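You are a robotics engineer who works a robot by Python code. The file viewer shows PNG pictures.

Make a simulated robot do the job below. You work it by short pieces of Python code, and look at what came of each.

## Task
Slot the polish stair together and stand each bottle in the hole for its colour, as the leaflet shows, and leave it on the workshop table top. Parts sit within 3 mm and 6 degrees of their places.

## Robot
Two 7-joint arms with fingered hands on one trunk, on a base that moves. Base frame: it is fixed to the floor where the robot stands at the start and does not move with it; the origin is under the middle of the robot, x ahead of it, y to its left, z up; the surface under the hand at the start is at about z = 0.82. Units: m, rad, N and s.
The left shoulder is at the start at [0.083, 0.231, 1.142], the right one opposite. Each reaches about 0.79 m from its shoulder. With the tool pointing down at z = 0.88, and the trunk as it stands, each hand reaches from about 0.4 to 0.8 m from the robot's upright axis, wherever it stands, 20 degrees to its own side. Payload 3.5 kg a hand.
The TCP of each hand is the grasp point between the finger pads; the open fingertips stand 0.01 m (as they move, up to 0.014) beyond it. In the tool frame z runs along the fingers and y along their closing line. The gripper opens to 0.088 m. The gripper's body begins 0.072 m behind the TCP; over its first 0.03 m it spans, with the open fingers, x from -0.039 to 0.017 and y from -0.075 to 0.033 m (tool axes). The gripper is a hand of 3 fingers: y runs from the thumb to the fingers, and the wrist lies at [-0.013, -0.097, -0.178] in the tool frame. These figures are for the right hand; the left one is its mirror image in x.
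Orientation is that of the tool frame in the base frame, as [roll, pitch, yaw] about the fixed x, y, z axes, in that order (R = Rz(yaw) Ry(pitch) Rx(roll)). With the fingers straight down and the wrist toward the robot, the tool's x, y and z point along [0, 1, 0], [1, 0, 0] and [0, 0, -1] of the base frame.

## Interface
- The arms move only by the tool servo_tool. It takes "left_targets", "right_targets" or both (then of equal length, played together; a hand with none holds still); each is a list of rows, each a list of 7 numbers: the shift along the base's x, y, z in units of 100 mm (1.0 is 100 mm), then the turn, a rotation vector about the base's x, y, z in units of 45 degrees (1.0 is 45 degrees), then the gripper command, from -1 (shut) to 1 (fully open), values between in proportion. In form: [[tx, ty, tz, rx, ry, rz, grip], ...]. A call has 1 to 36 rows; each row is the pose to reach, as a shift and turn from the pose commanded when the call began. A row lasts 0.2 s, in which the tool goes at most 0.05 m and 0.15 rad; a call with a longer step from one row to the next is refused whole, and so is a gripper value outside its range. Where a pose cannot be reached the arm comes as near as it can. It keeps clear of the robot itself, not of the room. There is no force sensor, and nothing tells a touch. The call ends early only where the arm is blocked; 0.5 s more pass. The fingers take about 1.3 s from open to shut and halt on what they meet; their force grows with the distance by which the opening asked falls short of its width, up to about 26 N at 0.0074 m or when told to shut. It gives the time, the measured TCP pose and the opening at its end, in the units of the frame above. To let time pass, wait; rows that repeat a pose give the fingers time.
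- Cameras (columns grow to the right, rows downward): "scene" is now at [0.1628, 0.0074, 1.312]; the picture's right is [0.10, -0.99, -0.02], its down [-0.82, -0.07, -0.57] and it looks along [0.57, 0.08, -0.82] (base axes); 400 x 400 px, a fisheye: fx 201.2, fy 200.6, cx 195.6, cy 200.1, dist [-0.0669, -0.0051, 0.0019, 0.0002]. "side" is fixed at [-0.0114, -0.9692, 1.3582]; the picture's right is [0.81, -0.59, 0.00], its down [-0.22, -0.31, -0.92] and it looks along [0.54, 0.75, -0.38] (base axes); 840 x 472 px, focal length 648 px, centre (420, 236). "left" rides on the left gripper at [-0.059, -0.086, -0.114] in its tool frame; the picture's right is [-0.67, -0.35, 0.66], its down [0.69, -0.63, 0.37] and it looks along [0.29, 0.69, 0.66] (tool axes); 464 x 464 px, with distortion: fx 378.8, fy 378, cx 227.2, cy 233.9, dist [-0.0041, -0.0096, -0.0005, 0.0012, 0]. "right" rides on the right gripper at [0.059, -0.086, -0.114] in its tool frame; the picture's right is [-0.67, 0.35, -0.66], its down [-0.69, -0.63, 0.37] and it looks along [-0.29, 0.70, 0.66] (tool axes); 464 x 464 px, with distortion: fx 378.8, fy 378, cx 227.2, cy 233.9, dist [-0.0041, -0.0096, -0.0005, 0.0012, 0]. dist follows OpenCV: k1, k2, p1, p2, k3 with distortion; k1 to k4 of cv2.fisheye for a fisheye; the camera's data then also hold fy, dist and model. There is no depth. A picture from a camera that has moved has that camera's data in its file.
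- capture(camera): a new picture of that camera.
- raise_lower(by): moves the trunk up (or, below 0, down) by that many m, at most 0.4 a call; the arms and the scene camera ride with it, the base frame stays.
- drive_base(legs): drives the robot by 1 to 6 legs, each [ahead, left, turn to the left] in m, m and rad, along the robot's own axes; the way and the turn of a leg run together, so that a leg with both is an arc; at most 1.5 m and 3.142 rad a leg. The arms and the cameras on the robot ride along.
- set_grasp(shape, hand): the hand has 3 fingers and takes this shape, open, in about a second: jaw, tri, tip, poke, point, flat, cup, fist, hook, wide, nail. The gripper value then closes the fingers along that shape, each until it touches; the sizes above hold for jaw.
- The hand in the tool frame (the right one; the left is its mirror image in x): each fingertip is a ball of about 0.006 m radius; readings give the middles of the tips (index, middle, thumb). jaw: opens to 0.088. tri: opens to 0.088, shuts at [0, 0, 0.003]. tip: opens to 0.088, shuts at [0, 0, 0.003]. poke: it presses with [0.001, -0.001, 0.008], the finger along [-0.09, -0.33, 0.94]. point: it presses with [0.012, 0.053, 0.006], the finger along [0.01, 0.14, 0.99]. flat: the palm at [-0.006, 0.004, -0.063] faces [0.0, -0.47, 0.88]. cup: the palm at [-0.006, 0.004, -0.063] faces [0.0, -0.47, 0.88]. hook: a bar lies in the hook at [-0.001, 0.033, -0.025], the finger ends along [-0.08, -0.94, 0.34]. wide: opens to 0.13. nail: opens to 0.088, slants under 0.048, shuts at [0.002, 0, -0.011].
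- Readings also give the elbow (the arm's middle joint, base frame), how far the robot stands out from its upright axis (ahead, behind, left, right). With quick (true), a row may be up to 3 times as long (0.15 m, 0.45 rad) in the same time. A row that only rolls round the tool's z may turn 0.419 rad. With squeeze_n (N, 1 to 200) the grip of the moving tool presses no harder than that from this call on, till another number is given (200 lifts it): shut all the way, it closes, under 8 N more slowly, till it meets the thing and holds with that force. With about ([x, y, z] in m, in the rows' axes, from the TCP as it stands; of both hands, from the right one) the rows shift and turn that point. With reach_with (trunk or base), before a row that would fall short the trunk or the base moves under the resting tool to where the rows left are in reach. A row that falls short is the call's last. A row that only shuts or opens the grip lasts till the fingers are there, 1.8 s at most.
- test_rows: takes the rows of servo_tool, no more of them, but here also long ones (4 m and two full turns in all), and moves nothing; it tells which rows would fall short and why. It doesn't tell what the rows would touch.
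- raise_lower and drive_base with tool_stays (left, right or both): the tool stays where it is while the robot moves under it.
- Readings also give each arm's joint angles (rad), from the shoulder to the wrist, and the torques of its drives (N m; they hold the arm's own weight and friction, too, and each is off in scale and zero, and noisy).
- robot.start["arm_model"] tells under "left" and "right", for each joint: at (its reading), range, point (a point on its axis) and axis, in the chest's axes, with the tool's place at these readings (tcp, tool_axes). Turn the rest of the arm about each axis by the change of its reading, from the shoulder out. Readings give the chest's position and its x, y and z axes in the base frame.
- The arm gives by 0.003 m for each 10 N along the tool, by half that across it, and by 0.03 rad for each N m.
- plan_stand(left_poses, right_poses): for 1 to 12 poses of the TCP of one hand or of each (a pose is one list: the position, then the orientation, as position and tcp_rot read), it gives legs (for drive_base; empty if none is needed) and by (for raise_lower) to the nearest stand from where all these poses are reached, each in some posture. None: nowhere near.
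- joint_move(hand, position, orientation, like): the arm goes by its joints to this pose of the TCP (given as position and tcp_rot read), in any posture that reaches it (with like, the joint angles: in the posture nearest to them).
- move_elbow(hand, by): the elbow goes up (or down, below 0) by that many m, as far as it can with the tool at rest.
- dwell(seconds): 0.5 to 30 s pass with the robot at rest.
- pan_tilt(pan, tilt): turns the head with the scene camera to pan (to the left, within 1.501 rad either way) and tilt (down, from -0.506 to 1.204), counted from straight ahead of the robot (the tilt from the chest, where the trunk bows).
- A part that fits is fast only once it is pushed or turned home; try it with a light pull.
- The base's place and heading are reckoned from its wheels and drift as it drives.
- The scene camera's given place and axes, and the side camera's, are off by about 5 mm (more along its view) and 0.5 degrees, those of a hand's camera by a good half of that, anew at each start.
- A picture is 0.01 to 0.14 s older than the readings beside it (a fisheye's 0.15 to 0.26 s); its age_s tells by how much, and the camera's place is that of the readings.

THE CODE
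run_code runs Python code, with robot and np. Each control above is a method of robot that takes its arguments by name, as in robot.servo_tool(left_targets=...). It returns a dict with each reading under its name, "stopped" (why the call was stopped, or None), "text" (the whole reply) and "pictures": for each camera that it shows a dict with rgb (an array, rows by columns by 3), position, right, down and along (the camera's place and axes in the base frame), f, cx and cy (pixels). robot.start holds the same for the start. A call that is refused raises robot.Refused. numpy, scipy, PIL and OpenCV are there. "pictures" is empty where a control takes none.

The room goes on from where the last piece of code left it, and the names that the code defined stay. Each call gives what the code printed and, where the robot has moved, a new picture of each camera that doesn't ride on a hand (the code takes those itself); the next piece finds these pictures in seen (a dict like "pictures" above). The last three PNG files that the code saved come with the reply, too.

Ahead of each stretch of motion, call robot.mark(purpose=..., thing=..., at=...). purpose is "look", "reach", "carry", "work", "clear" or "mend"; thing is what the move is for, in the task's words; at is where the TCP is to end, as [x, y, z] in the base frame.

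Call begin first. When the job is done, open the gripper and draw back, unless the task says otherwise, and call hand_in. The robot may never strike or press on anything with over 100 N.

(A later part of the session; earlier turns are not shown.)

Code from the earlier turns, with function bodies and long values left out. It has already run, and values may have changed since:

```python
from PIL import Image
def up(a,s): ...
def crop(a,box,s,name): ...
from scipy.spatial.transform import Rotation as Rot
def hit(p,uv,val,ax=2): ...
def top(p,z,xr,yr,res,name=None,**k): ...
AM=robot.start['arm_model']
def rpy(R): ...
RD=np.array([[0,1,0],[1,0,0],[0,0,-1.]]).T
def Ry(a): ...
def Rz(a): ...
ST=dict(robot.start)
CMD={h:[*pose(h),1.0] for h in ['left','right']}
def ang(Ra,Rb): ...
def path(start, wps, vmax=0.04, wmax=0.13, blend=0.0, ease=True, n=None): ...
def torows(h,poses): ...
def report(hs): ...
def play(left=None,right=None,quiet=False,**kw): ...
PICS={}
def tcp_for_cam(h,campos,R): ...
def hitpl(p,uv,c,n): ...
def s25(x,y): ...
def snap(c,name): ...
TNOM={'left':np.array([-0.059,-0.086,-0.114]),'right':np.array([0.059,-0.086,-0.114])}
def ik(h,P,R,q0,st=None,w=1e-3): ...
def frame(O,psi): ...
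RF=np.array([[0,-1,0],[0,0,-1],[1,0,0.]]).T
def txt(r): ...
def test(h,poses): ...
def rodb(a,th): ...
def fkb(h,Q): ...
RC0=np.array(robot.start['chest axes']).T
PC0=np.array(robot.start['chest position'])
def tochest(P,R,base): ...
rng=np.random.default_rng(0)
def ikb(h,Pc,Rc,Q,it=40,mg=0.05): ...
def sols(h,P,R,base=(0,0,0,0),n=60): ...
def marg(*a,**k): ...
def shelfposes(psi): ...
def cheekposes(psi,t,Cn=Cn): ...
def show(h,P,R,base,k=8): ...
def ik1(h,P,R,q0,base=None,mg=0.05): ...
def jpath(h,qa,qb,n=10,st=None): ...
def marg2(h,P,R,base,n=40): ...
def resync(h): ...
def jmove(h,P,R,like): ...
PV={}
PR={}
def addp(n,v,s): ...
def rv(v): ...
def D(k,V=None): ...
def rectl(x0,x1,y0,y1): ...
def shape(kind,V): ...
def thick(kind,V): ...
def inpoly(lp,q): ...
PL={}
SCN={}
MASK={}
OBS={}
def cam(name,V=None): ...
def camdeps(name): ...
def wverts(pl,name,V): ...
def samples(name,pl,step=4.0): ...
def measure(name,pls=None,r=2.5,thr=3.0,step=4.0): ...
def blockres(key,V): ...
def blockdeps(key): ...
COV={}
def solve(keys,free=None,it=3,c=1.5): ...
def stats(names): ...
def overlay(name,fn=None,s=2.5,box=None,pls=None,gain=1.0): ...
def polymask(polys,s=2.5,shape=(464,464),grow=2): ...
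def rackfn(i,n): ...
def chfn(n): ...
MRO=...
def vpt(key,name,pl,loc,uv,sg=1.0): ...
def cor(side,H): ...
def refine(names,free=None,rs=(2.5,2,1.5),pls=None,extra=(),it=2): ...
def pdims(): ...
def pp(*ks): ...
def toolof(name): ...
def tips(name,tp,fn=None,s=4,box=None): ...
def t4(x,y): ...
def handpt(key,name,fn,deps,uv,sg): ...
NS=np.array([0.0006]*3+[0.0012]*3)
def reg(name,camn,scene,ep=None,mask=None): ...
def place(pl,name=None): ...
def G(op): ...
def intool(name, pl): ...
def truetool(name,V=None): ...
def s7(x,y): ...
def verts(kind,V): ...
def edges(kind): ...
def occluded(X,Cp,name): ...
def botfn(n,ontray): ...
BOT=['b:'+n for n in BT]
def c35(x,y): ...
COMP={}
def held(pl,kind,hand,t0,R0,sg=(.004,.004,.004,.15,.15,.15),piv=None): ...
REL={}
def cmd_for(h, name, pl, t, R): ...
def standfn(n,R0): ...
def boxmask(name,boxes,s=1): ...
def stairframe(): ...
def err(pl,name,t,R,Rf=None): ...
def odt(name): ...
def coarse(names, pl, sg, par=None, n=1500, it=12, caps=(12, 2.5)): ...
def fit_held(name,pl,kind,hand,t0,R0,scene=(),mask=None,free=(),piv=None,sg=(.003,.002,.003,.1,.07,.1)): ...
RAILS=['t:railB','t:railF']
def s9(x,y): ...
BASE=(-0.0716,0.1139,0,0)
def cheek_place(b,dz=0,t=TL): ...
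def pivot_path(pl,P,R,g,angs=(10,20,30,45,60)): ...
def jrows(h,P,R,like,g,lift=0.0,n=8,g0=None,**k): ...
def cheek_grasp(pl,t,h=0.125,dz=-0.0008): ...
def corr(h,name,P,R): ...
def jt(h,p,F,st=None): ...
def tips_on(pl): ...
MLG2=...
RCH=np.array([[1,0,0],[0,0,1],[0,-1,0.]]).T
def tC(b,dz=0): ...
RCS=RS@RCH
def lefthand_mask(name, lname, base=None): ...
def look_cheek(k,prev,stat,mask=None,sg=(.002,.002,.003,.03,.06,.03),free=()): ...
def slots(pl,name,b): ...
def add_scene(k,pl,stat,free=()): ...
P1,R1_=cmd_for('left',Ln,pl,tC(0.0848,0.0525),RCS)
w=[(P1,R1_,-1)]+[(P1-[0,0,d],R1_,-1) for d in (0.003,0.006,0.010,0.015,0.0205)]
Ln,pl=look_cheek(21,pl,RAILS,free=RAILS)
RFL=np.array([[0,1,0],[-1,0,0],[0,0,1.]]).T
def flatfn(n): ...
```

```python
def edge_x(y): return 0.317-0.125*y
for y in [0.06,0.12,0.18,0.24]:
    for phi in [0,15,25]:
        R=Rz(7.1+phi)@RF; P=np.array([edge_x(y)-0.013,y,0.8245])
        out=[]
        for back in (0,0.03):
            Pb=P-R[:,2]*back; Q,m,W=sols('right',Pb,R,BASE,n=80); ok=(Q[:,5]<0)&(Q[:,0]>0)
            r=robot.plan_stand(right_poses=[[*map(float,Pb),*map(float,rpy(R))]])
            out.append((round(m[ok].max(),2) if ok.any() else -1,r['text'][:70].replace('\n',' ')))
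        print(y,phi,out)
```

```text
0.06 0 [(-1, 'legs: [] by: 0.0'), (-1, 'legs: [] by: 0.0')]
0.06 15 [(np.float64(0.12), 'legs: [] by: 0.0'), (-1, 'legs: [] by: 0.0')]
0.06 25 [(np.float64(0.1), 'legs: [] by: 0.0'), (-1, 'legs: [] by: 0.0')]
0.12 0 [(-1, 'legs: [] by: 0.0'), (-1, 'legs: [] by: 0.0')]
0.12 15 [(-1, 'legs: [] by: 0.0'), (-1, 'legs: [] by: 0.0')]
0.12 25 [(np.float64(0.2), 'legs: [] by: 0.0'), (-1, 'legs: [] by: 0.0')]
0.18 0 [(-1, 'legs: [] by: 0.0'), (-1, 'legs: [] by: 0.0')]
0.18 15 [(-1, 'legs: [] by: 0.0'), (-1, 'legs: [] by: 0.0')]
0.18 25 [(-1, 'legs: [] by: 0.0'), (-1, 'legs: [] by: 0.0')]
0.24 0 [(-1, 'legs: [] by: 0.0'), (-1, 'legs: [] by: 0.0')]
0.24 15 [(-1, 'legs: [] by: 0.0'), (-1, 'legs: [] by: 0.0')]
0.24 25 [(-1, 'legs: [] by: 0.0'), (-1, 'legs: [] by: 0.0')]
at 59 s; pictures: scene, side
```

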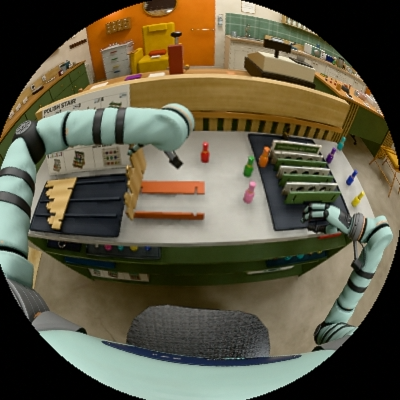

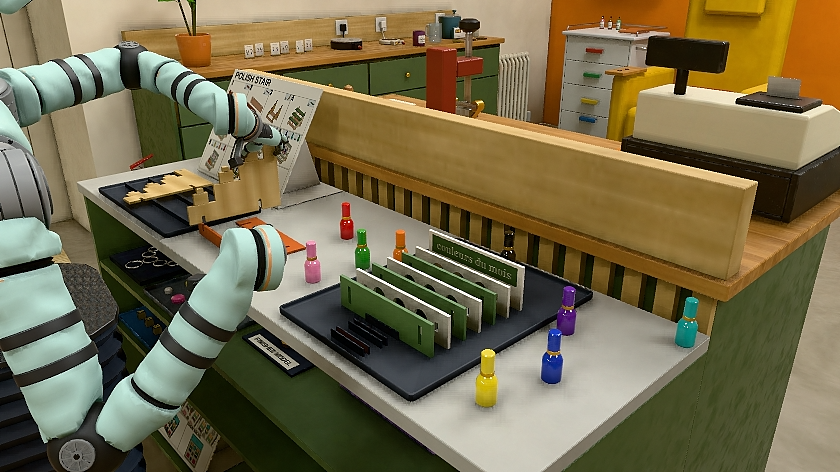

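```python
def fam(h,P,R,base,n=120,k=5):
    rg=np.array(AM[h]['range']); Pc,Rc=tochest(P,R,base)
    Q,e,pts=ikb(h,Pc,Rc,rng.uniform([-0.5,-0.3,-2.4,0.8,-0.5,-2.6,-2.5],[2.4,1.6,0.5,2.4,2.5,-0.3,1.5],(n,7)),it=25); W=pts@RC0.T+PC0
    ok=(e<1e-3)&(Q[:,5]<0)&(Q[:,1]<1.8); Q,W=Q[ok],W[ok]; m=np.minimum(Q-rg[:,0],rg[:,1]-Q).min(1); i=np.argsort(W[:,3,2])
    for x in i[::max(1,len(i)//k)]: print('   ',Q[x].round(2),'m',m[x].round(2),'elbow',W[x,3].round(2),'wrist',W[x,5].round(2))
for y,phi in [(0.06,15),(0.12,15),(0.12,25),(0.18,15)]:
    R=Rz(7.1+phi)@RF; P=np.array([edge_x(y)-0.013,y,0.8245])-R[:,2]*0.02; print(y,phi); fam('right',P,R,BASE)
    print(txt(robot.test_rows(right_targets=torows('right',[(P,R,0)])))[:330])
# body front from the side picture
for uv in [(112,300),(60,330),(62,235),(50,210)]: print(uv,hit(cam('S13'),uv,0.114,ax=1),hit(cam('S13'),uv,-0.03,ax=1))
```

```text
0.06 15
    [-0.15  0.29 -0.77  2.42  0.02 -1.33 -2.39] m 0.09 elbow [-0.02 -0.3   0.83] wrist [ 0.18 -0.12  0.92]
    [ 0.41  0.68 -1.22  2.44  0.12 -1.67 -1.55] m 0.07 elbow [ 0.15 -0.4   0.87] wrist [ 0.18 -0.12  0.92]
    [ 0.65  0.74 -1.44  2.45  0.21 -1.8  -1.25] m 0.07 elbow [ 0.22 -0.4   0.91] wrist [ 0.18 -0.12  0.92]
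    [ 0.97  0.73 -1.73  2.45  0.34 -1.94 -0.88] m 0.07 elbow [ 0.29 -0.38  0.96] wrist [ 0.18 -0.12  0.92]
    [ 1.45  0.54 -2.14  2.44  0.6  -2.11 -0.26] m 0.08 elbow [ 0.37 -0.3   1.05] wrist [ 0.18 -0.12  0.92]
right hand would fall short: row 1 (row 1: joint 4 at its end (1 is at the shoulder); short by 0.131 m and 1.833 rad; another posture of the arm reaches the last pose; with reach_with the robot looks for a place from which the rows are in reach)
0.12 15
    [ 0.04  0.25 -1.01  2.32 -0.08 -1.52 -2.09] m 0.2 elbow [ 0.04 -0.29  0.82] wrist [ 0.17 -0.06  0.92]
    [-0.27 -0.   -0.85  2.3  -0.16 -1.25 -2.59] m 0.21 elbow [-0.05 -0.22  0.84] wrist [ 0.17 -0.06  0.92]
    [ 0.81  0.5  -1.56  2.33  0.37 -2.04 -1.03] m 0.18 elbow [ 0.26 -0.33  0.9 ] wrist [ 0.17 -0.06  0.92]
    [ 1.16  0.46 -1.82  2.33  0.62 -2.17 -0.58] m 0.19 elbow [ 0.33 -0.29  0.96] wrist [ 0.17 -0.06  0.92]
    [ 1.5   0.32 -2.06  2.32  0.83 -2.19 -0.16] m 0.19 elbow [ 0.37 -0.23  1.04] wrist [ 0.17 -0.06  0.92]
right hand would fall short: row 1 (row 1: joint 4 at its end (1 is at the shoulder); short by 0.175 m and 1.937 rad; another posture of the arm reaches the last pose; with reach_with the robot looks for a place from which the rows are in reach)
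0.12 25
    [-0.03  0.27 -0.87  2.36  0.1  -1.35 -2.43] m 0.15 elbow [ 0.02 -0.3   0.82] wrist [ 0.19 -0.09  0.92]
    [ 0.44  0.56 -1.23  2.38  0.16 -1.58 -1.73] m 0.13 elbow [ 0.16 -0.37  0.86] wrist [ 0.19 -0.09  0.92]
    [ 0.61  0.61 -1.37  2.38  0.2  -1.65 -1.51] m 0.13 elbow [ 0.21 -0.37  0.88] wrist [ 0.19 -0.09  0.92]
    [ 0.84  0.64 -1.56  2.38  0.27 -1.74 -1.24] m 0.13 elbow [ 0.26 -0.36  0.92] wrist [ 0.19 -0.09  0.92]
    [ 1.45  0.48 -2.06  2.37  0.5  -1.92 -0.51] m 0.14 elbow [ 0.37 -0.28  1.04] wrist [ 0.19 -0.09  0.92]
    [ 2.04 -0.06 -2.44  2.35  0.77 -1.89  0.34] m 0.12 elbow [ 0.35 -0.08  1.16] wrist [ 0.19 -0.09  0.92]
right hand would fall short: row 1 (row 1: joint 4 at its end (1 is at the shoulder); short by 0.166 m and 1.902 rad; another posture of the arm reaches the last pose; with reach_with the robot looks for a place from which the rows are in reach)
0.18 15
    [ 0.15  0.11 -1.14  2.16 -0.12 -1.64 -1.94] m 0.35 elbow [ 0.07 -0.24  0.81] wrist [0.17 0.   0.92]
    [ 0.39  0.2  -1.27  2.17  0.05 -1.84 -1.61] m 0.34 elbow [ 0.14 -0.27  0.82] wrist [0.17 0.   0.92]
    [ 0.89  0.28 -1.58  2.17  0.49 -2.16 -0.93] m 0.34 elbow [ 0.27 -0.26  0.89] wrist [0.17 0.   0.92]
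    [ 1.19  0.25 -1.77  2.17  0.74 -2.24 -0.54] m 0.34 elbow [ 0.33 -0.23  0.95] wrist [0.17 0.   0.92]
    [ 1.46  0.17 -1.93  2.17  0.93 -2.22 -0.23] m 0.35 elbow [ 0.36 -0.18  1.02] wrist [0.17 0.   0.92]
right hand would fall short: row 1 (row 1: joint 4 at its end (1 is at the shoulder); short by 0.219 m and 2.007 rad; another posture of the arm reaches the last pose; with reach_with the robot looks for a place from which the rows are in reach)
Traceback (most recent call last):
  File "code59", line 11, in <module>
    for uv in [(112,300),(60,330),(62,235),(50,210)]: print(uv,hit(cam('S13'),uv,0.114,ax=1),hit(cam('S13'),uv,-0.03,ax=1))
                                                                   ~~~^^^^^^^
KeyError: 'pic:S13'
at 59 s; pictures: scene, side
```

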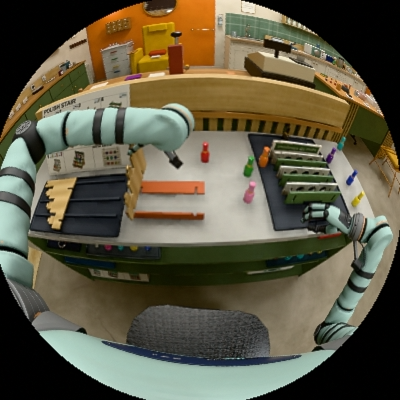

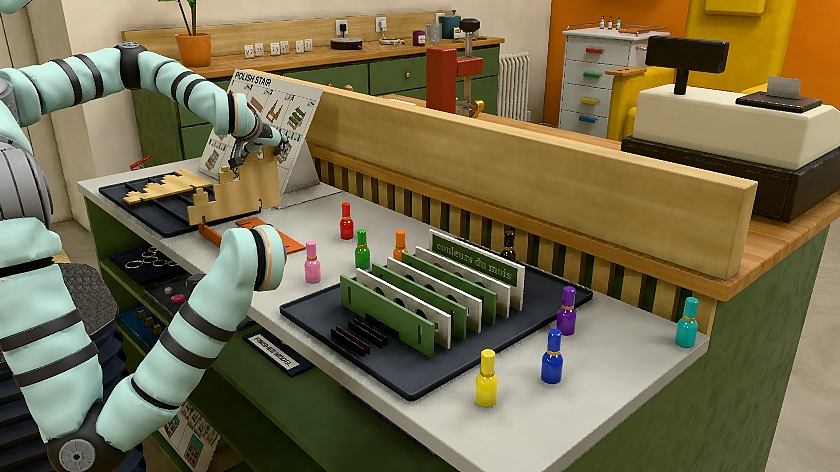

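```python
Rpk=Rz(7.1)@RCH; Pk_,Rk_=cmd_for('left',Ln,pl,np.array([0.275,0.545,PV['zt'][0]+0.030]),Rpk)
P0,R0_,_=CMD['left']
pl_=path(CMD['left'],[(P0+[-0.004,0.012,0.012],R0_,-1,0.01),(P0+[-0.035,0.06,0.012],Rk_,-1,0.022),(Pk_,Rk_,-1,0.024)],blend=1.0)
ft,fR=place('f:railB'); Pf=ft+fR@[0,0.025,0]; Rf=rv([0,0,PV['f:railB'][2]])@RD; print(Pf,Pk_)
w=jrows('right',Pf+[0,0,0.085],Rf,[1.5,0.12,-1.05,1.3,1.2,-1.9,1.8],G(0.064),lift=0.04)
w=[(p+[0,0,max(0,0.935-p[2])] if i<len(w)-1 else p,R,g) for i,(p,R,g) in enumerate(w)]+[(Pf+[0,0,0.035],Rf,G(0.064),0.025)]
print(np.array([x[0] for x in w]))
pr_=[tuple(CMD['right'])]*3+path(CMD['right'],w,vmax=0.04,blend=0.7)
def mind(pl_,pr_):
    N=max(len(pl_),len(pr_)); out=[]
    for i in range(N):
        a=pl_[min(i,len(pl_)-1)]; b=pr_[min(i,len(pr_)-1)]
        A=np.array([a[0]+a[1]@v for v in ([0,0,0],[0,0,-.08],[.013,-.097,-.178],TNOM['left'])]); B=np.array([b[0]+b[1]@v for v in ([0,0,0],[0,0,-.08],[-.013,-.097,-.178],TNOM['right'])])
        out.append(np.linalg.norm(A[:,None]-B[None],axis=2).min())
    return np.round(out,2)
print(len(pl_),len(pr_),mind(pl_,pr_)); a=test('left',pl_); b=test('right',pr_)
```

```text
[0.4674 0.2497 0.8242] [0.4406 0.5609 0.9777]
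[[ 0.3494 -0.0569  0.9458]
 [ 0.3743  0.0089  0.9598]
 [ 0.3886  0.0754  0.9687]
 [ 0.3951  0.1365  0.9682]
 [ 0.3998  0.1867  0.9565]
 [ 0.4098  0.2225  0.9368]
 [ 0.4315  0.2429  0.935 ]
 [ 0.4674  0.2497  0.9092]
 [ 0.4674  0.2497  0.8592]]
13 22 [0.35 0.36 0.37 0.37 0.35 0.34 0.32 0.31 0.3  0.28 0.27 0.26 0.25 0.23 0.2  0.17 0.16 0.15 0.14 0.13 0.13 0.13]
every row is in reach
right hand would fall short: row 14, 15, 16, 17, 18, 19, 20, 21, 22 (row 14: the arm would meet the other arm; short by 0.015 m and 0.07 rad; the last pose is in reach with the trunk moved by 0.05 m; with reach_with the robot looks for a place from which the rows are in reach)
at 59 s; pictures: scene, side
```

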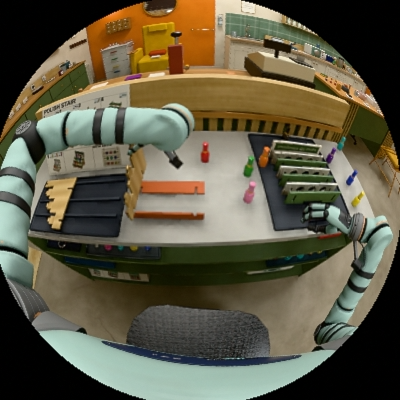

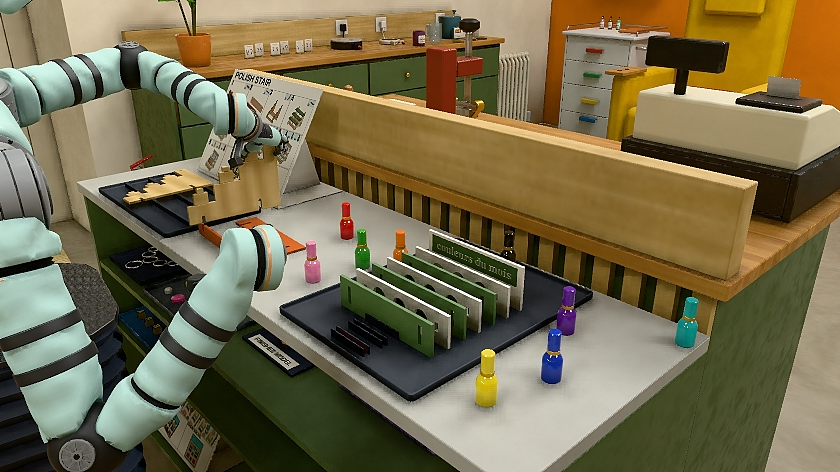

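```python
def test2(L,R):
    N=max(len(L),len(R)); L=L+[L[-1]]*(N-len(L)); R=R+[R[-1]]*(N-len(R)); k=int(np.ceil(N/36))
    r=robot.test_rows(left_targets=torows('left',L[::-1][::k][::-1]),right_targets=torows('right',R[::-1][::k][::-1])); print(txt(r)); return 'every row' in r['text']
assert test2(pl_,pr_)
robot.mark(purpose='mend',thing='fallen back rail',at=Pf.tolist())
play(left=pl_,right=pr_); print(ST['left_fingertips'],ST['right_fingertips'])
def check_left(k):
    global pl,Ln
    Ln='L%d'%k; snap('left',Ln); prev=pl; pl='h:c%d'%k
    fit_held(Ln,pl,'cheek','left',*REL[prev](PV),[],MLG2,sg=(.002,.002,.003,.03,.06,.03)); tips_on(pl)
check_left(22)
snap('right','R22'); reg('R22','right',['f:railB']+BOT,None,MRO|np.roll(MRO,(12,-8),(0,1))|np.roll(MRO,(-40,15),(0,1)))
refine(['R22'],free=lambda n:n in('pic:R22','f:railB'),rs=(4,3,2,1.5)); pp('f:railB')
overlay('R22','a.png',s=2.5)
```

```text
every row is in reach
left pos [0.4403 0.5618 0.9762] err mm [-0.3  0.9 -1.5] rot err deg [ 0.1   0.21 -0.08] open 0.0749 q [1.513, 1.543, -1.51, 2.117, 1.157, -1.901, 1.372]
right pos [0.4668 0.2504 0.8585] err mm [-0.6  0.7 -0.7] rot err deg [-0.06  0.03 -0.06] open 0.0648 q [1.388, 0.068, -1.058, 1.265, 1.04, -1.813, 1.829]
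t 64.3
[[-0.0045, 0.0371, 0.0046], [0.0078, 0.0441, 0.0035], [0.0001, -0.0384, 0.0042]] [[0.0055, 0.0386, 0.0045], [-0.0093, 0.0381, 0.0048], [-0.0006, -0.0385, 0.0035]]
coarse 0.29
L22 n 233 med px 0.23 in1 0.95 pic mm [0. 0. 0.] deg [0. 0. 0.]
h:c22 mm [ 1.56 -0.3   0.16] deg [-0.06  1.4   2.48]
tips in part frame [[206.6, 119.5, 7.5], [213.7, 130.2, 1.6], [131.5, 120.9, -1.3]]
R22 n 212 med px 0.21 in1 0.99 pic mm [-0.66  0.63  0.28] deg [ 0.02 -0.02 -0.02]
f:railB [0.4918 0.2507 0.0742] +- [0.0005 0.0004 0.0015]
at 64 s; pictures: scene, side, a.png
```

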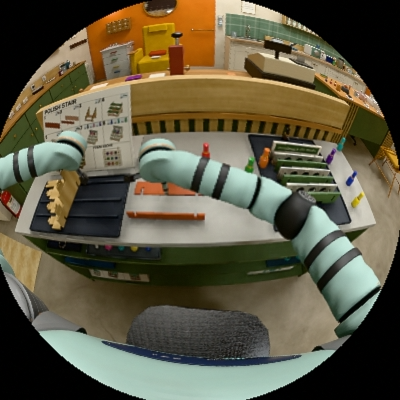

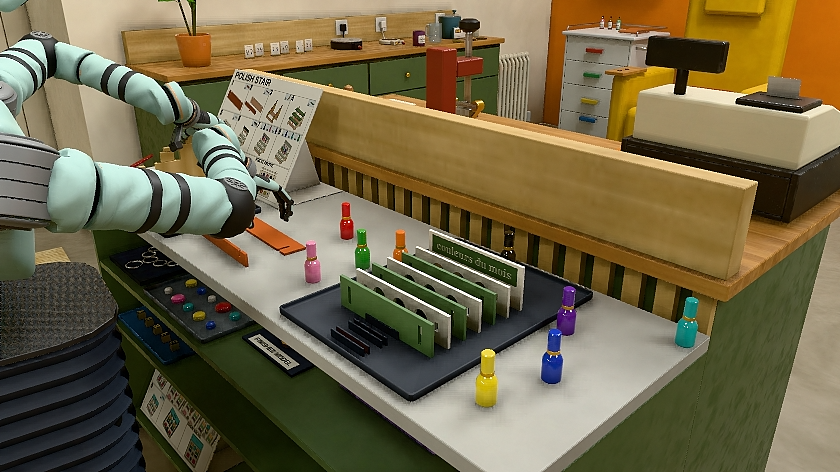

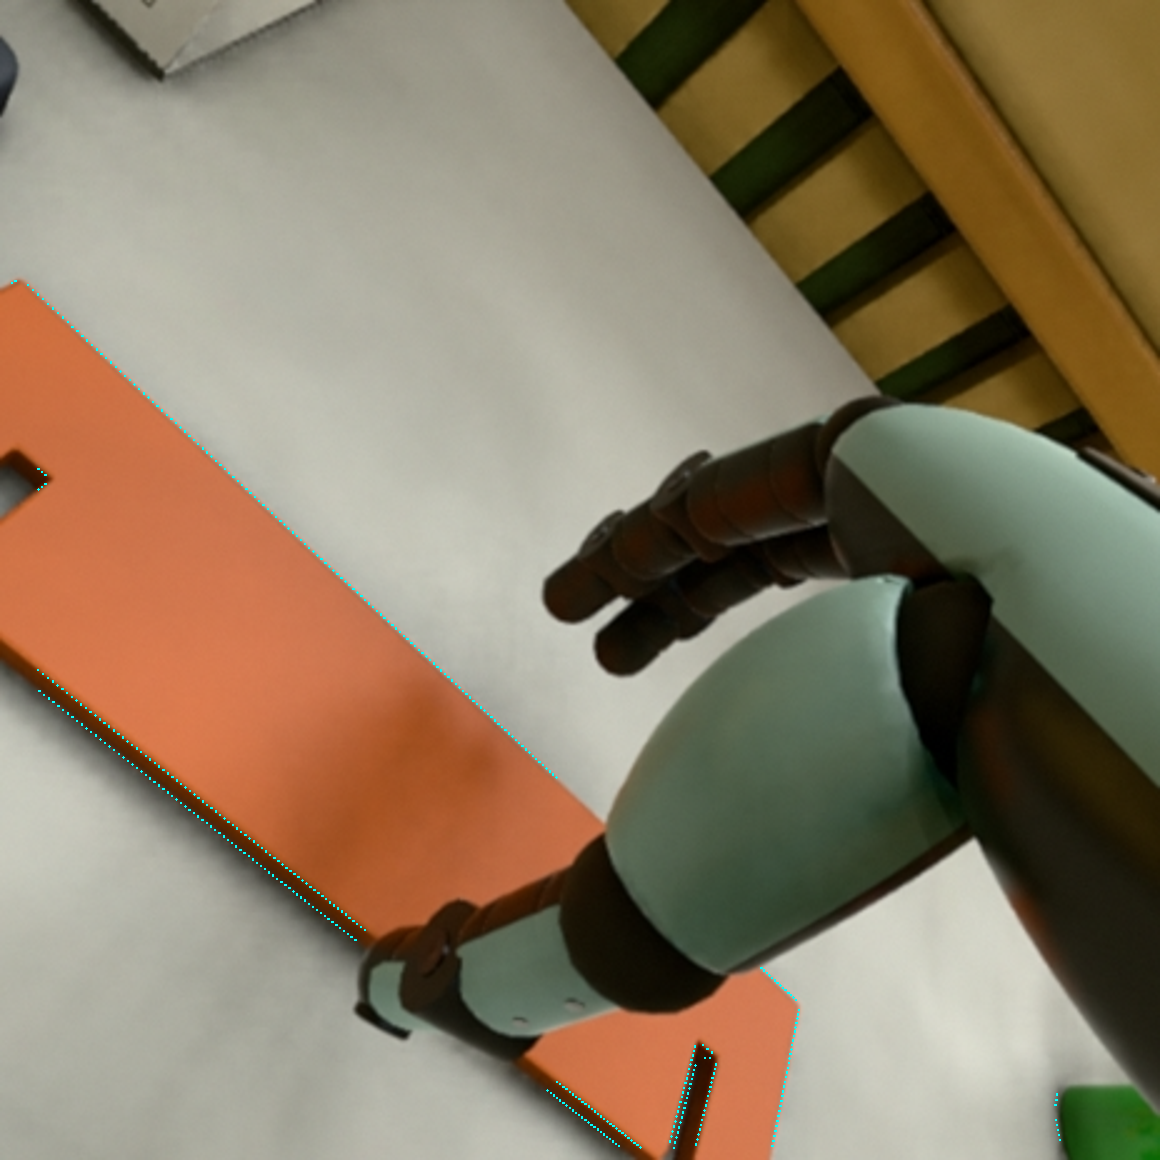

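```python
ft,fR=place('f:railB'); Pf=ft+fR@[-0.0005,0.025,0]; Pf[2]=PV['zt'][0]+0.0085; Rf=rv([0,0,PV['f:railB'][2]])@Ry(-0.6)@RD
Pq,Rq=corr('right','R22',Pf,Rf)
play(right=path(CMD['right'],[(Pq+[0,0,0.008],Rq,G(0.064),0.012),(Pq,Rq,G(0.060),0.005)])); print(ST['right_fingertips'],ST['right_joint torques'],PICS['R22']['st']['right_joint torques'])
MRM=polymask([[(520,620),(590,520),(680,455),(820,420),(870,393),(1000,410),(1160,480),(1160,1160),(1090,1050),(965,840),(725,980),(660,1018),(610,1020),(520,1065),(350,1025),(355,930),(440,860),(540,820),(590,790),(560,700)]],grow=3)
snap('right','R23'); reg('R23','right',['f:railB']+BOT,None,MRM); PR['pic:R23']=(np.zeros(6),NS*3)
refine(['R23'],free=lambda n:n in('pic:R23',),rs=(4,3,2,1.5))
Pt,Rt=truetool('R23')
for tp in ST['right_fingertips']: print(((Pt+Rt@tp-ft)@fR*1e3).round(1))
overlay('R23','a.png',s=2)
```

```text
right pos [0.4686 0.2501 0.8302] err mm [ 0.8  0.4 -0.3] rot err deg [-0.29  0.24 -0.06] open 0.0615 q [1.353, 0.056, -1.096, 1.227, 0.97, -1.735, 1.81]
t 65.7
[[0.0055, 0.0355, 0.0043], [-0.0091, 0.0356, 0.0043], [0.0003, -0.0369, 0.0022]] [13.19, 1.32, 4.74, 2.48, -0.33, -0.05, 0.04] [13.73, 1.43, 4.78, 2.21, -0.33, -0.06, 0.02]
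R23 n 269 med px 0.21 in1 0.99 pic mm [ 0.93  1.42 -1.04] deg [-0.09 -0.13 -0.01]
[  4.5 -11.4   2.7]
[-10.1 -11.5   2.8]
[-0.6 61.   4.1]
at 66 s; pictures: scene, side, a.png
```

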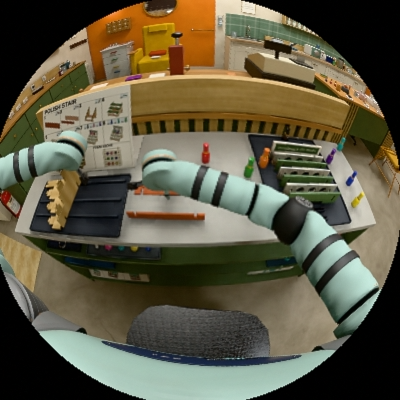

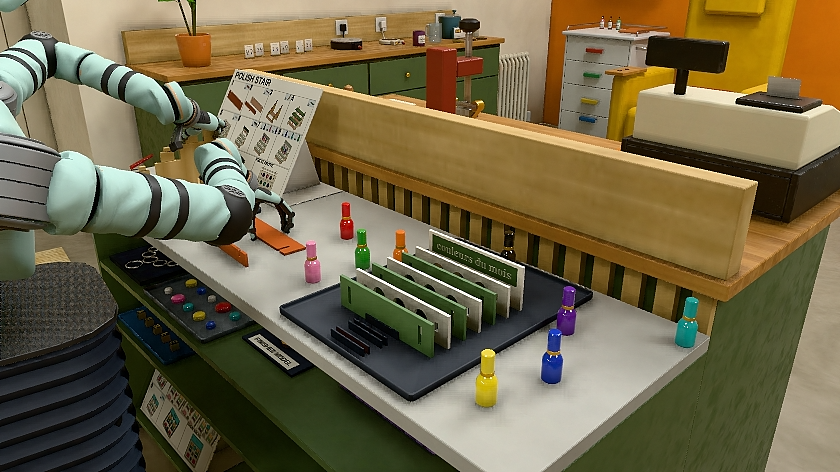

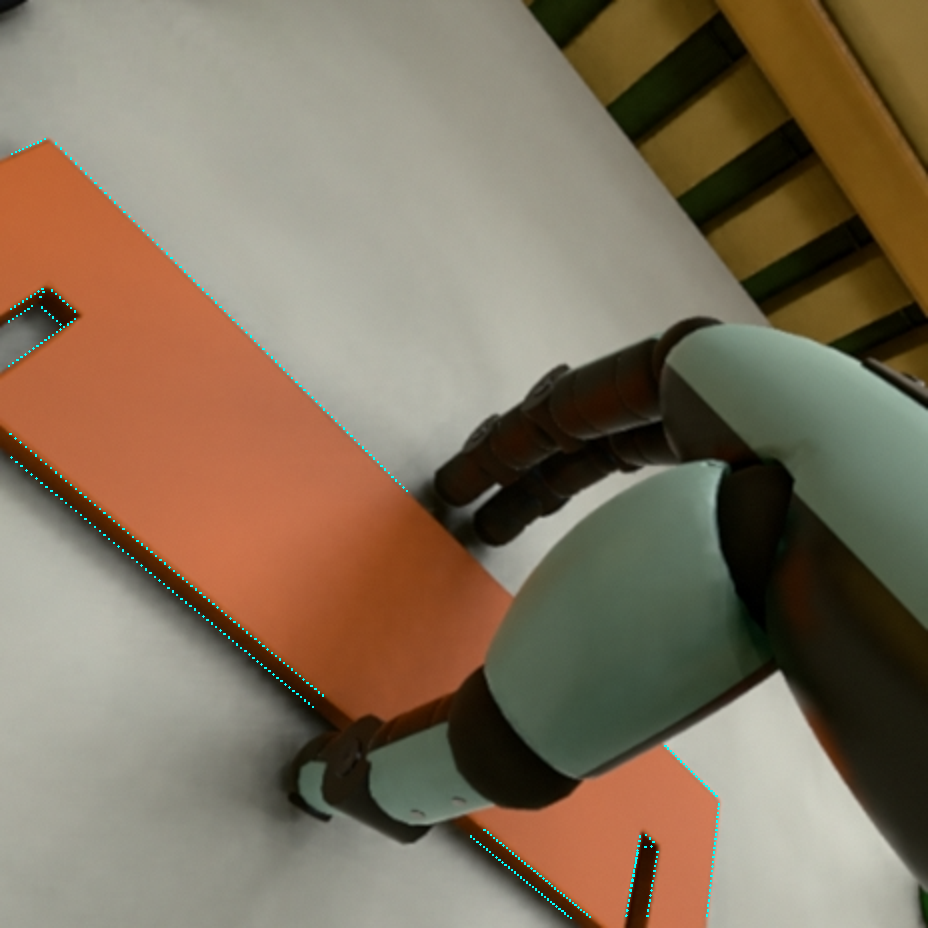

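```python
P0,R0_,_=CMD['right']; P1=P0+[0,0,-0.0025]; R1_=rv([0,0,PV['f:railB'][2]])@Ry(-0.6)@rv([0,0,-PV['f:railB'][2]])@R0_
play(right=[(P1,R1_,G(0.060)),(P1,R1_,-1)],squeeze_n=6); print(ST['right_fingertips'],ST['right_joint torques'])
play(right=[(P1+[0,0,0.005],R1_,-1),(P1+[0,0,0.012],R1_,-1)]); print(ST['right_fingertips'])
snap('right','R24')
t0,R0r=intool('R23','f:railB'); t0=t0+[0,0,-0.0015]
fit_held('R24','h:rb24','railB','right',t0,R0r,[],MRM,sg=(.002,.002,.005,.05,.05,.05))
def tips_on(pl,h='left'):
    t_,R_=REL[pl](PV)
    print('tips in part frame',[((np.array(tp)-t_)@R_*1e3).round(1).tolist() for tp in ST[h+'_fingertips']])
tips_on('h:rb24','right'); t_,R_=place('h:rb24','R24'); print(t_,R_)
overlay('R24','a.png',s=2)
```

```text
right pos [0.4674 0.2498 0.8309] err mm [-0.4  0.1  2.9] rot err deg [-0.19  0.45 -0.06] open 0.0518 q [1.349, 0.054, -1.1, 1.229, 0.96, -1.73, 1.812]
t 66.6
[[0.0056, 0.0297, 0.0036], [-0.0096, 0.0293, 0.0039], [0.0003, -0.0361, 0.0015]] [10.71, 1.21, 2.79, 1.02, -0.05, -0.06, 0.02]
right pos [0.4683 0.249  0.8406] err mm [ 0.5 -0.7  0.6] rot err deg [-0.22  0.16 -0.12] open 0.0333 q [1.374, 0.072, -1.105, 1.26, 0.993, -1.761, 1.84]
t 67.5
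[[0.0047, 0.0177, 0.0031], [-0.0092, 0.0207, 0.0029], [0.0004, -0.024, 0.0024]]
coarse 0.08
R24 n 239 med px 0.16 in1 0.96 pic mm [0. 0. 0.] deg [0. 0. 0.]
h:rb24 mm [ 0.29 -3.52 10.8 ] deg [1.06 0.14 0.22]
tips in part frame [[3.6, 3.2, 13.4], [-10.3, 0.1, 13.8], [-0.8, 44.8, 13.0]]
[0.4884 0.2512 0.8243] [[-0.0708 -0.9975  0.0082]
 [ 0.9975 -0.0708 -0.0009]
 [ 0.0015  0.0081  1.    ]]
at 68 s; pictures: scene, side, a.png
```

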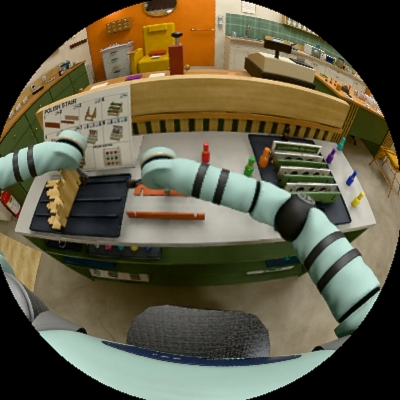

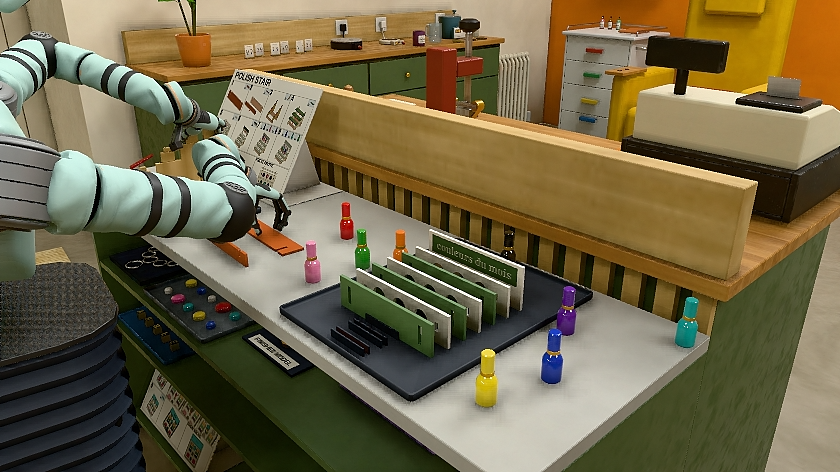

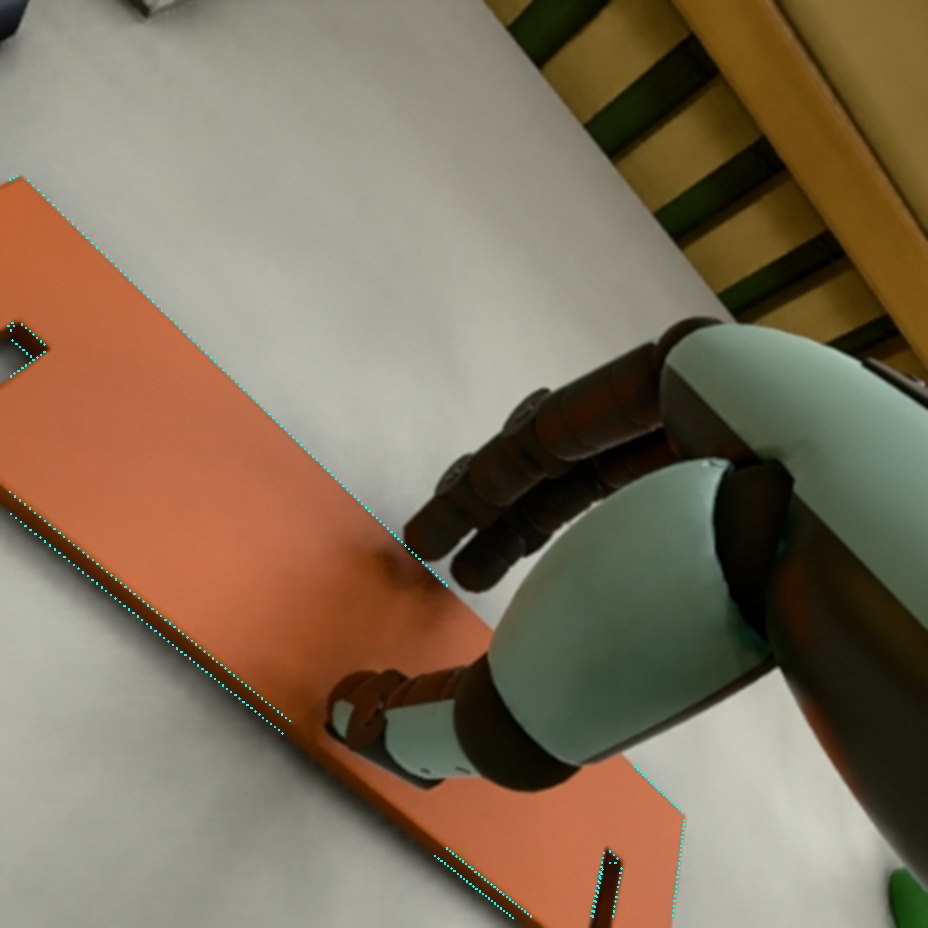

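```python
r=robot.set_grasp(shape='nail',hand='right'); ST.update(r); CMD['right'][2]=1.0; print(r['stopped'],ST['right_fingertips'],ST['right_opening'],ST['time'])
P0,R0_,_=CMD['right']
play(right=[(P0,R0_,G(0.056))],squeeze_n=200); print(ST['right_fingertips'])
snap('right','R25'); snap('side','S25')
up((255*(PICS['R25']['rgb']/255.)**.7).astype(np.uint8),2.5).save('a.png'); crop((255*(PICS['S25']['rgb']/255.)**.7).astype(np.uint8),(225,170,325,265),11,'b.png')
check_left(25)
```

```text
None [[0.0012, 0.0452, 0.0025], [-0.007, -0.0043, -0.0363], [0.0006, -0.0475, 0.0023]] 0.0789 69.6
right pos [0.4684 0.2491 0.8405] err mm [ 0.6 -0.6  0.5] rot err deg [-0.22  0.16 -0.12] open 0.057 q [1.374, 0.072, -1.105, 1.258, 0.993, -1.761, 1.84]
t 70.9
[[0.0016, 0.0213, -0.0055], [-0.0075, -0.0035, -0.0414], [-0.0002, -0.023, -0.0068]]
coarse 0.28
L25 n 226 med px 0.26 in1 0.95 pic mm [0. 0. 0.] deg [0. 0. 0.]
h:c25 mm [-0.05  1.51  0.97] deg [ 0.69  8.23 -1.07]
tips in part frame [[200.8, 120.3, 8.2], [212.9, 131.1, 1.3], [131.2, 121.4, -1.3]]
at 71 s; pictures: scene, side, a.png, b.png
```

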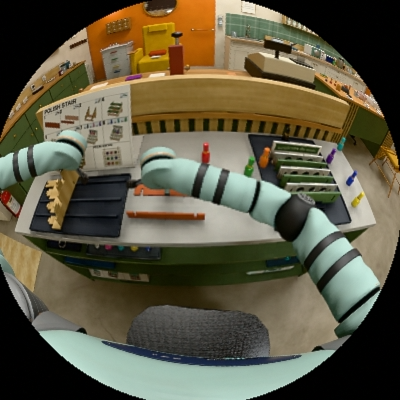

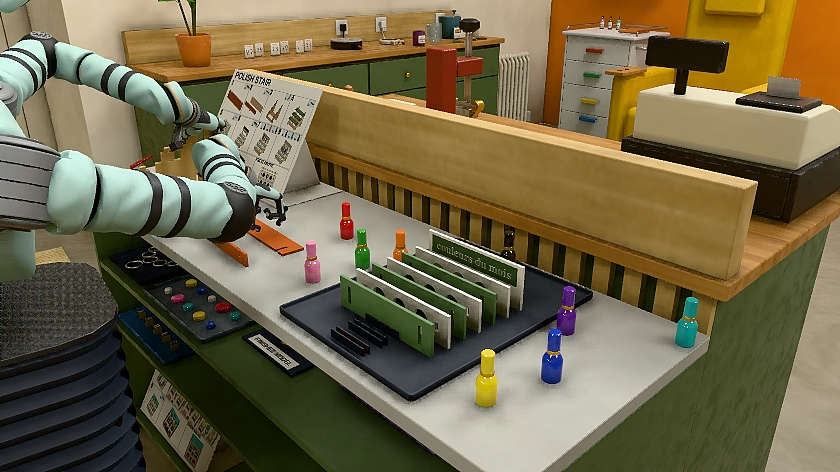

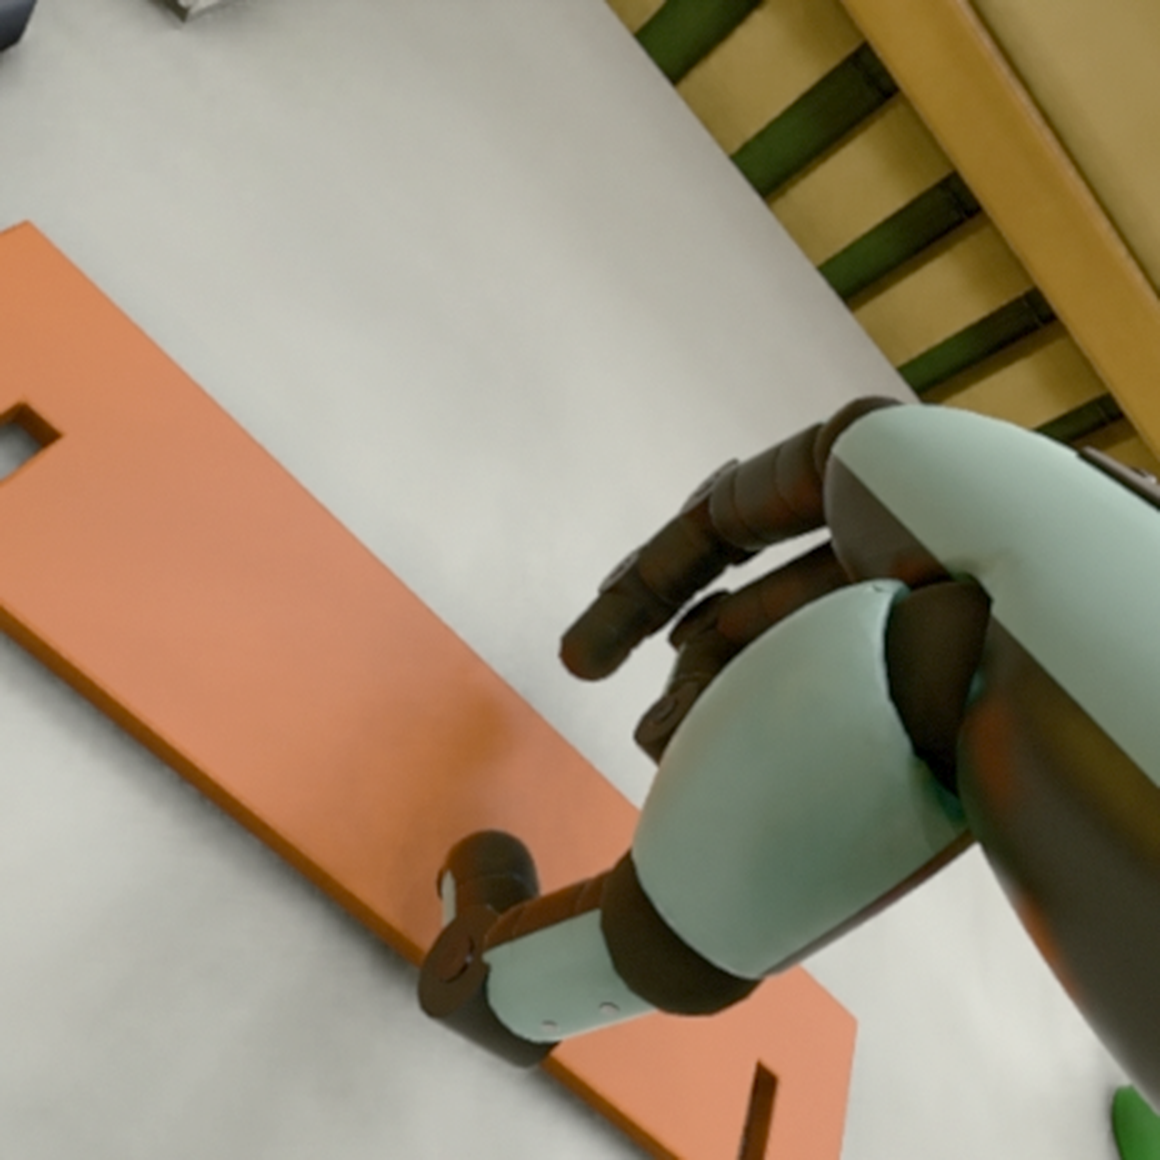

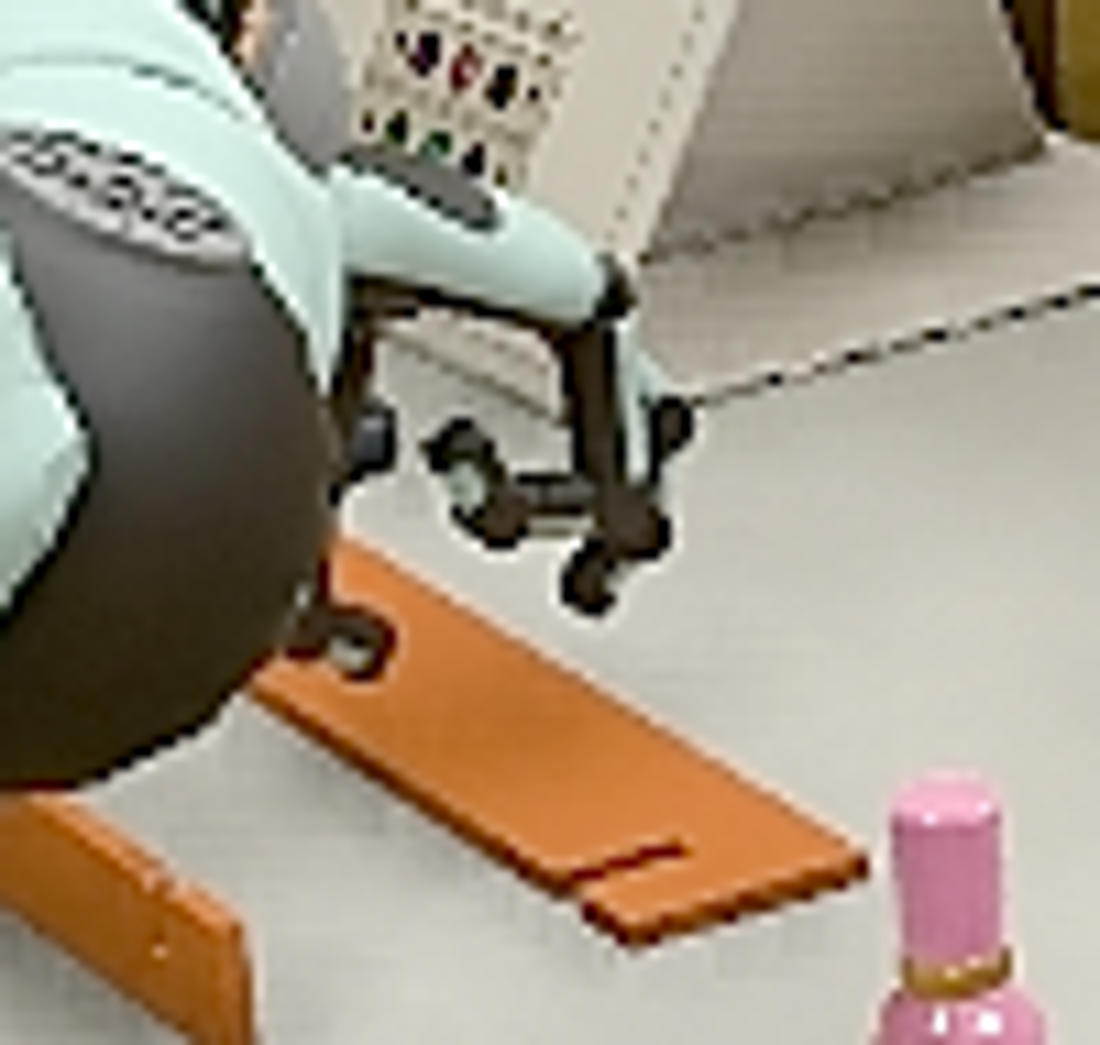

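```python
print(ST['left_fingertips'])
P0,R0_,_=CMD['left']
robot.mark(purpose='mend',thing='grip on the side cheek',at=P0.tolist())
play(left=[(P0,R0_,G(0.068))],squeeze_n=16); print(ST['left_fingertips'])
robot.mark(purpose='mend',thing='fallen back rail',at=CMD['right'][0].tolist())
r=robot.set_grasp(shape='jaw',hand='right'); ST.update(r); CMD['right'][2]=1.0; print(r['stopped'],ST['right_fingertips'],ST['time'],ST['left_fingertips'])
def check_left(k,sg=(.002,.002,.003,.03,.12,.04)):
    global pl,Ln
    Ln='L%d'%k; snap('left',Ln); prev=pl; pl='h:c%d'%k
    fit_held(Ln,pl,'cheek','left',*REL[prev](PV),[],MLG2,sg=sg); tips_on(pl)
    t_,R_=place(pl,Ln); print('cheek',t_,np.degrees(Rot.from_matrix(R_@RCS.T).as_rotvec()).round(1))
check_left(26)
im=Image.new('RGB',(1392,696)); im.paste(overlay('L25',s=1.5,gain=1.3),(0,0)); im.paste(overlay('L26',s=1.5,gain=1.3),(696,0)); im.save('a.png')
```

```text
[[-0.0033, 0.033, 0.005], [0.0098, 0.0446, 0.0033], [0.0003, -0.0372, 0.0043]]
left pos [0.4412 0.5616 0.9767] err mm [ 0.6  0.7 -1. ] rot err deg [ 0.1   0.21 -0.08] open 0.076 q [1.515, 1.545, -1.508, 2.119, 1.161, -1.901, 1.37]
t 71.3
[[-0.0033, 0.033, 0.005], [0.0098, 0.0446, 0.0033], [0.0003, -0.0372, 0.0043]]
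None [[0.0038, 0.049, 0.0017], [-0.0086, 0.0451, 0.004], [0.0001, -0.0494, 0.0022]] 72.2 [[-0.0033, 0.033, 0.005], [0.0098, 0.0446, 0.0033], [0.0003, -0.0372, 0.0043]]
coarse 0.28
L26 n 224 med px 0.26 in1 0.95 pic mm [0. 0. 0.] deg [0. 0. 0.]
h:c26 mm [ 0.01 -0.   -0.  ] deg [ 0.   -0.01 -0.01]
tips in part frame [[200.8, 120.3, 8.2], [212.9, 131.1, 1.4], [131.2, 121.4, -1.3]]
cheek [0.2715 0.5678 0.8588] [9.8 1.8 2.7]
at 72 s; pictures: scene, side, a.png
```

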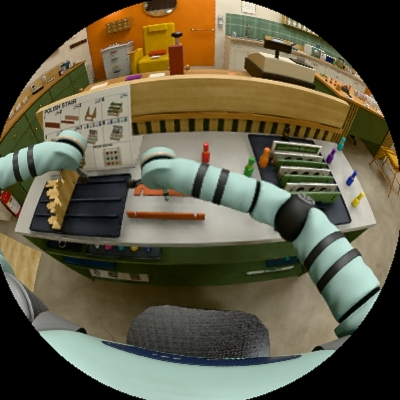

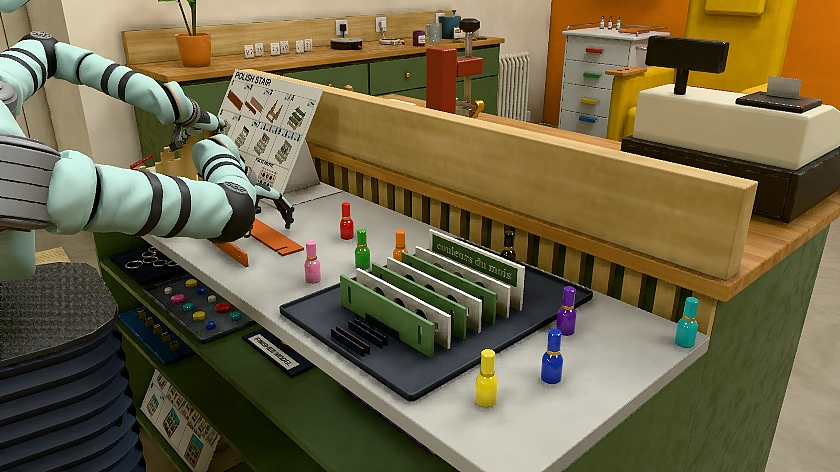

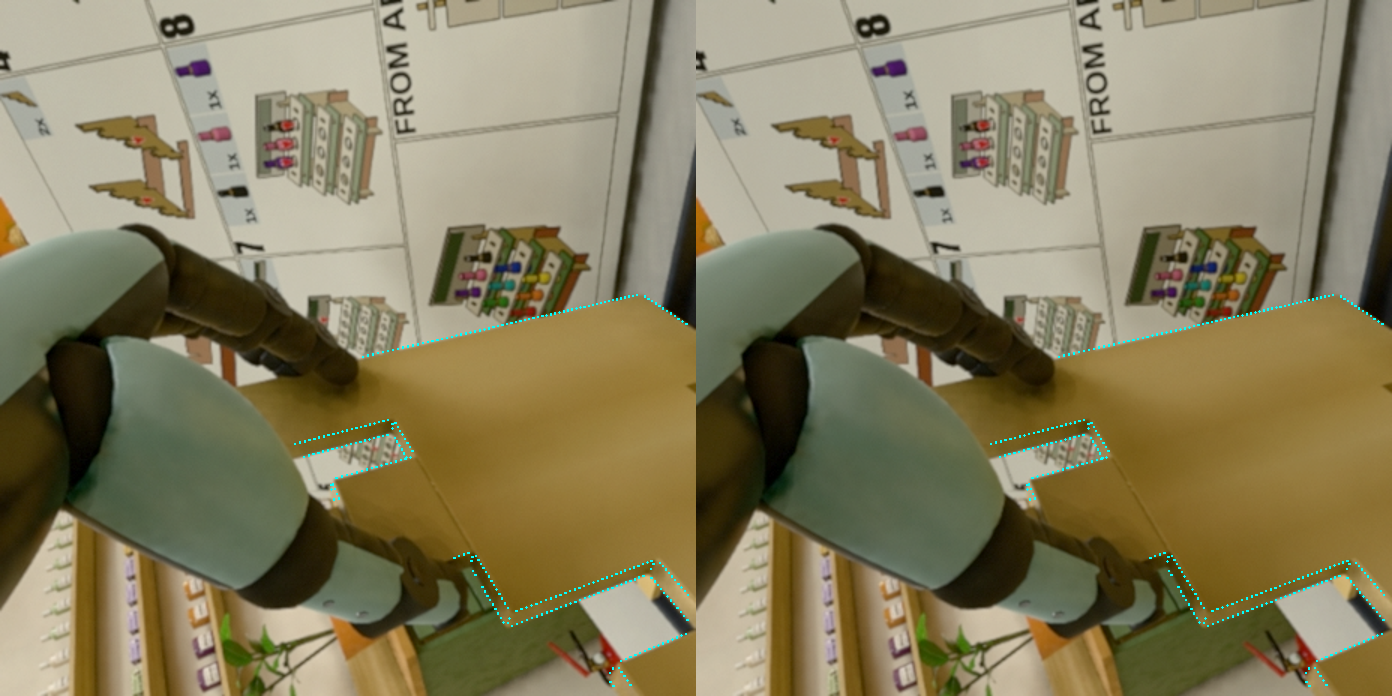

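```python
PV['f:railB'][:]=[0.4884,0.2512,0.071]
snap('right','R26'); reg('R26','right',['f:railB']+BOT,None,MRO); refine(['R26'],free=lambda n:n in('f:railB',),rs=(3,2,1.5)); pp('f:railB')
ft,fR=place('f:railB'); Pf=ft+fR@[-0.0005,0.025,0]
P0,R0_,_=CMD['right']; Pt,_=truetool('R26'); P1=np.r_[(Pf+P0-Pt)[:2],0.8290]; print(P1)
play(right=[(P1+[0,0,0.011],R0_,G(0.07)),(P1+[0,0,0.008],R0_,G(0.058)),(P1+[0,0,0.003],R0_,G(0.058)),(P1,R0_,G(0.058))],squeeze_n=13); print(ST['right_fingertips'],ST['right_joint torques'])
play(right=[(P1,R0_,-1)]*4); print(ST['right_fingertips'],ST['right_joint torques'])
snap('right','R27'); t0,R0r=intool('R26','f:railB'); t0=t0+[0,0,-0.0095]
fit_held('R27','h:rb27','railB','right',t0,R0r,[],MRM,sg=(.002,.002,.003,.03,.03,.03)); tips_on('h:rb27','right'); overlay('R27','a.png',s=2)
```

```text
R26 n 264 med px 0.25 in1 0.99 pic mm [0. 0. 0.] deg [0. 0. 0.]
f:railB [0.4886 0.2513 0.0702] +- [0.     0.     0.0007]
[0.4638 0.25   0.829 ]
right pos [0.463  0.2498 0.8305] err mm [-0.8 -0.2  1.5] rot err deg [-0.11  0.22 -0.06] open 0.0516 q [1.358, 0.061, -1.117, 1.251, 0.976, -1.745, 1.841]
t 73.5
[[0.0048, 0.0298, 0.0033], [-0.0089, 0.0337, 0.0034], [-0.0003, -0.0315, 0.0027]] [11.86, 1.07, 3.8, 0.94, -0.27, -0.04, -0.04]
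right pos [0.4632 0.2509 0.8304] err mm [-0.6  0.9  1.4] rot err deg [-0.33  0.04 -0.06] open 0.0444 q [1.358, 0.061, -1.119, 1.251, 0.972, -1.745, 1.843]
t 75.0
[[0.0051, 0.029, 0.0036], [-0.0089, 0.0291, 0.0043], [-0.0001, -0.0276, 0.0025]] [10.92, 1.36, 3.37, 1.32, 0.11, -0.03, -0.03]
coarse 0.08
R27 n 270 med px 0.14 in1 0.98 pic mm [0. 0. 0.] deg [0. 0. 0.]
h:rb27 mm [-1.61  5.21  0.26] deg [ 0.36 -0.12  0.21]
tips in part frame [[5.8, -3.0, 4.1], [-8.2, -3.2, 3.4], [0.1, 53.6, 3.7]]
at 75 s; pictures: scene, side, a.png
```

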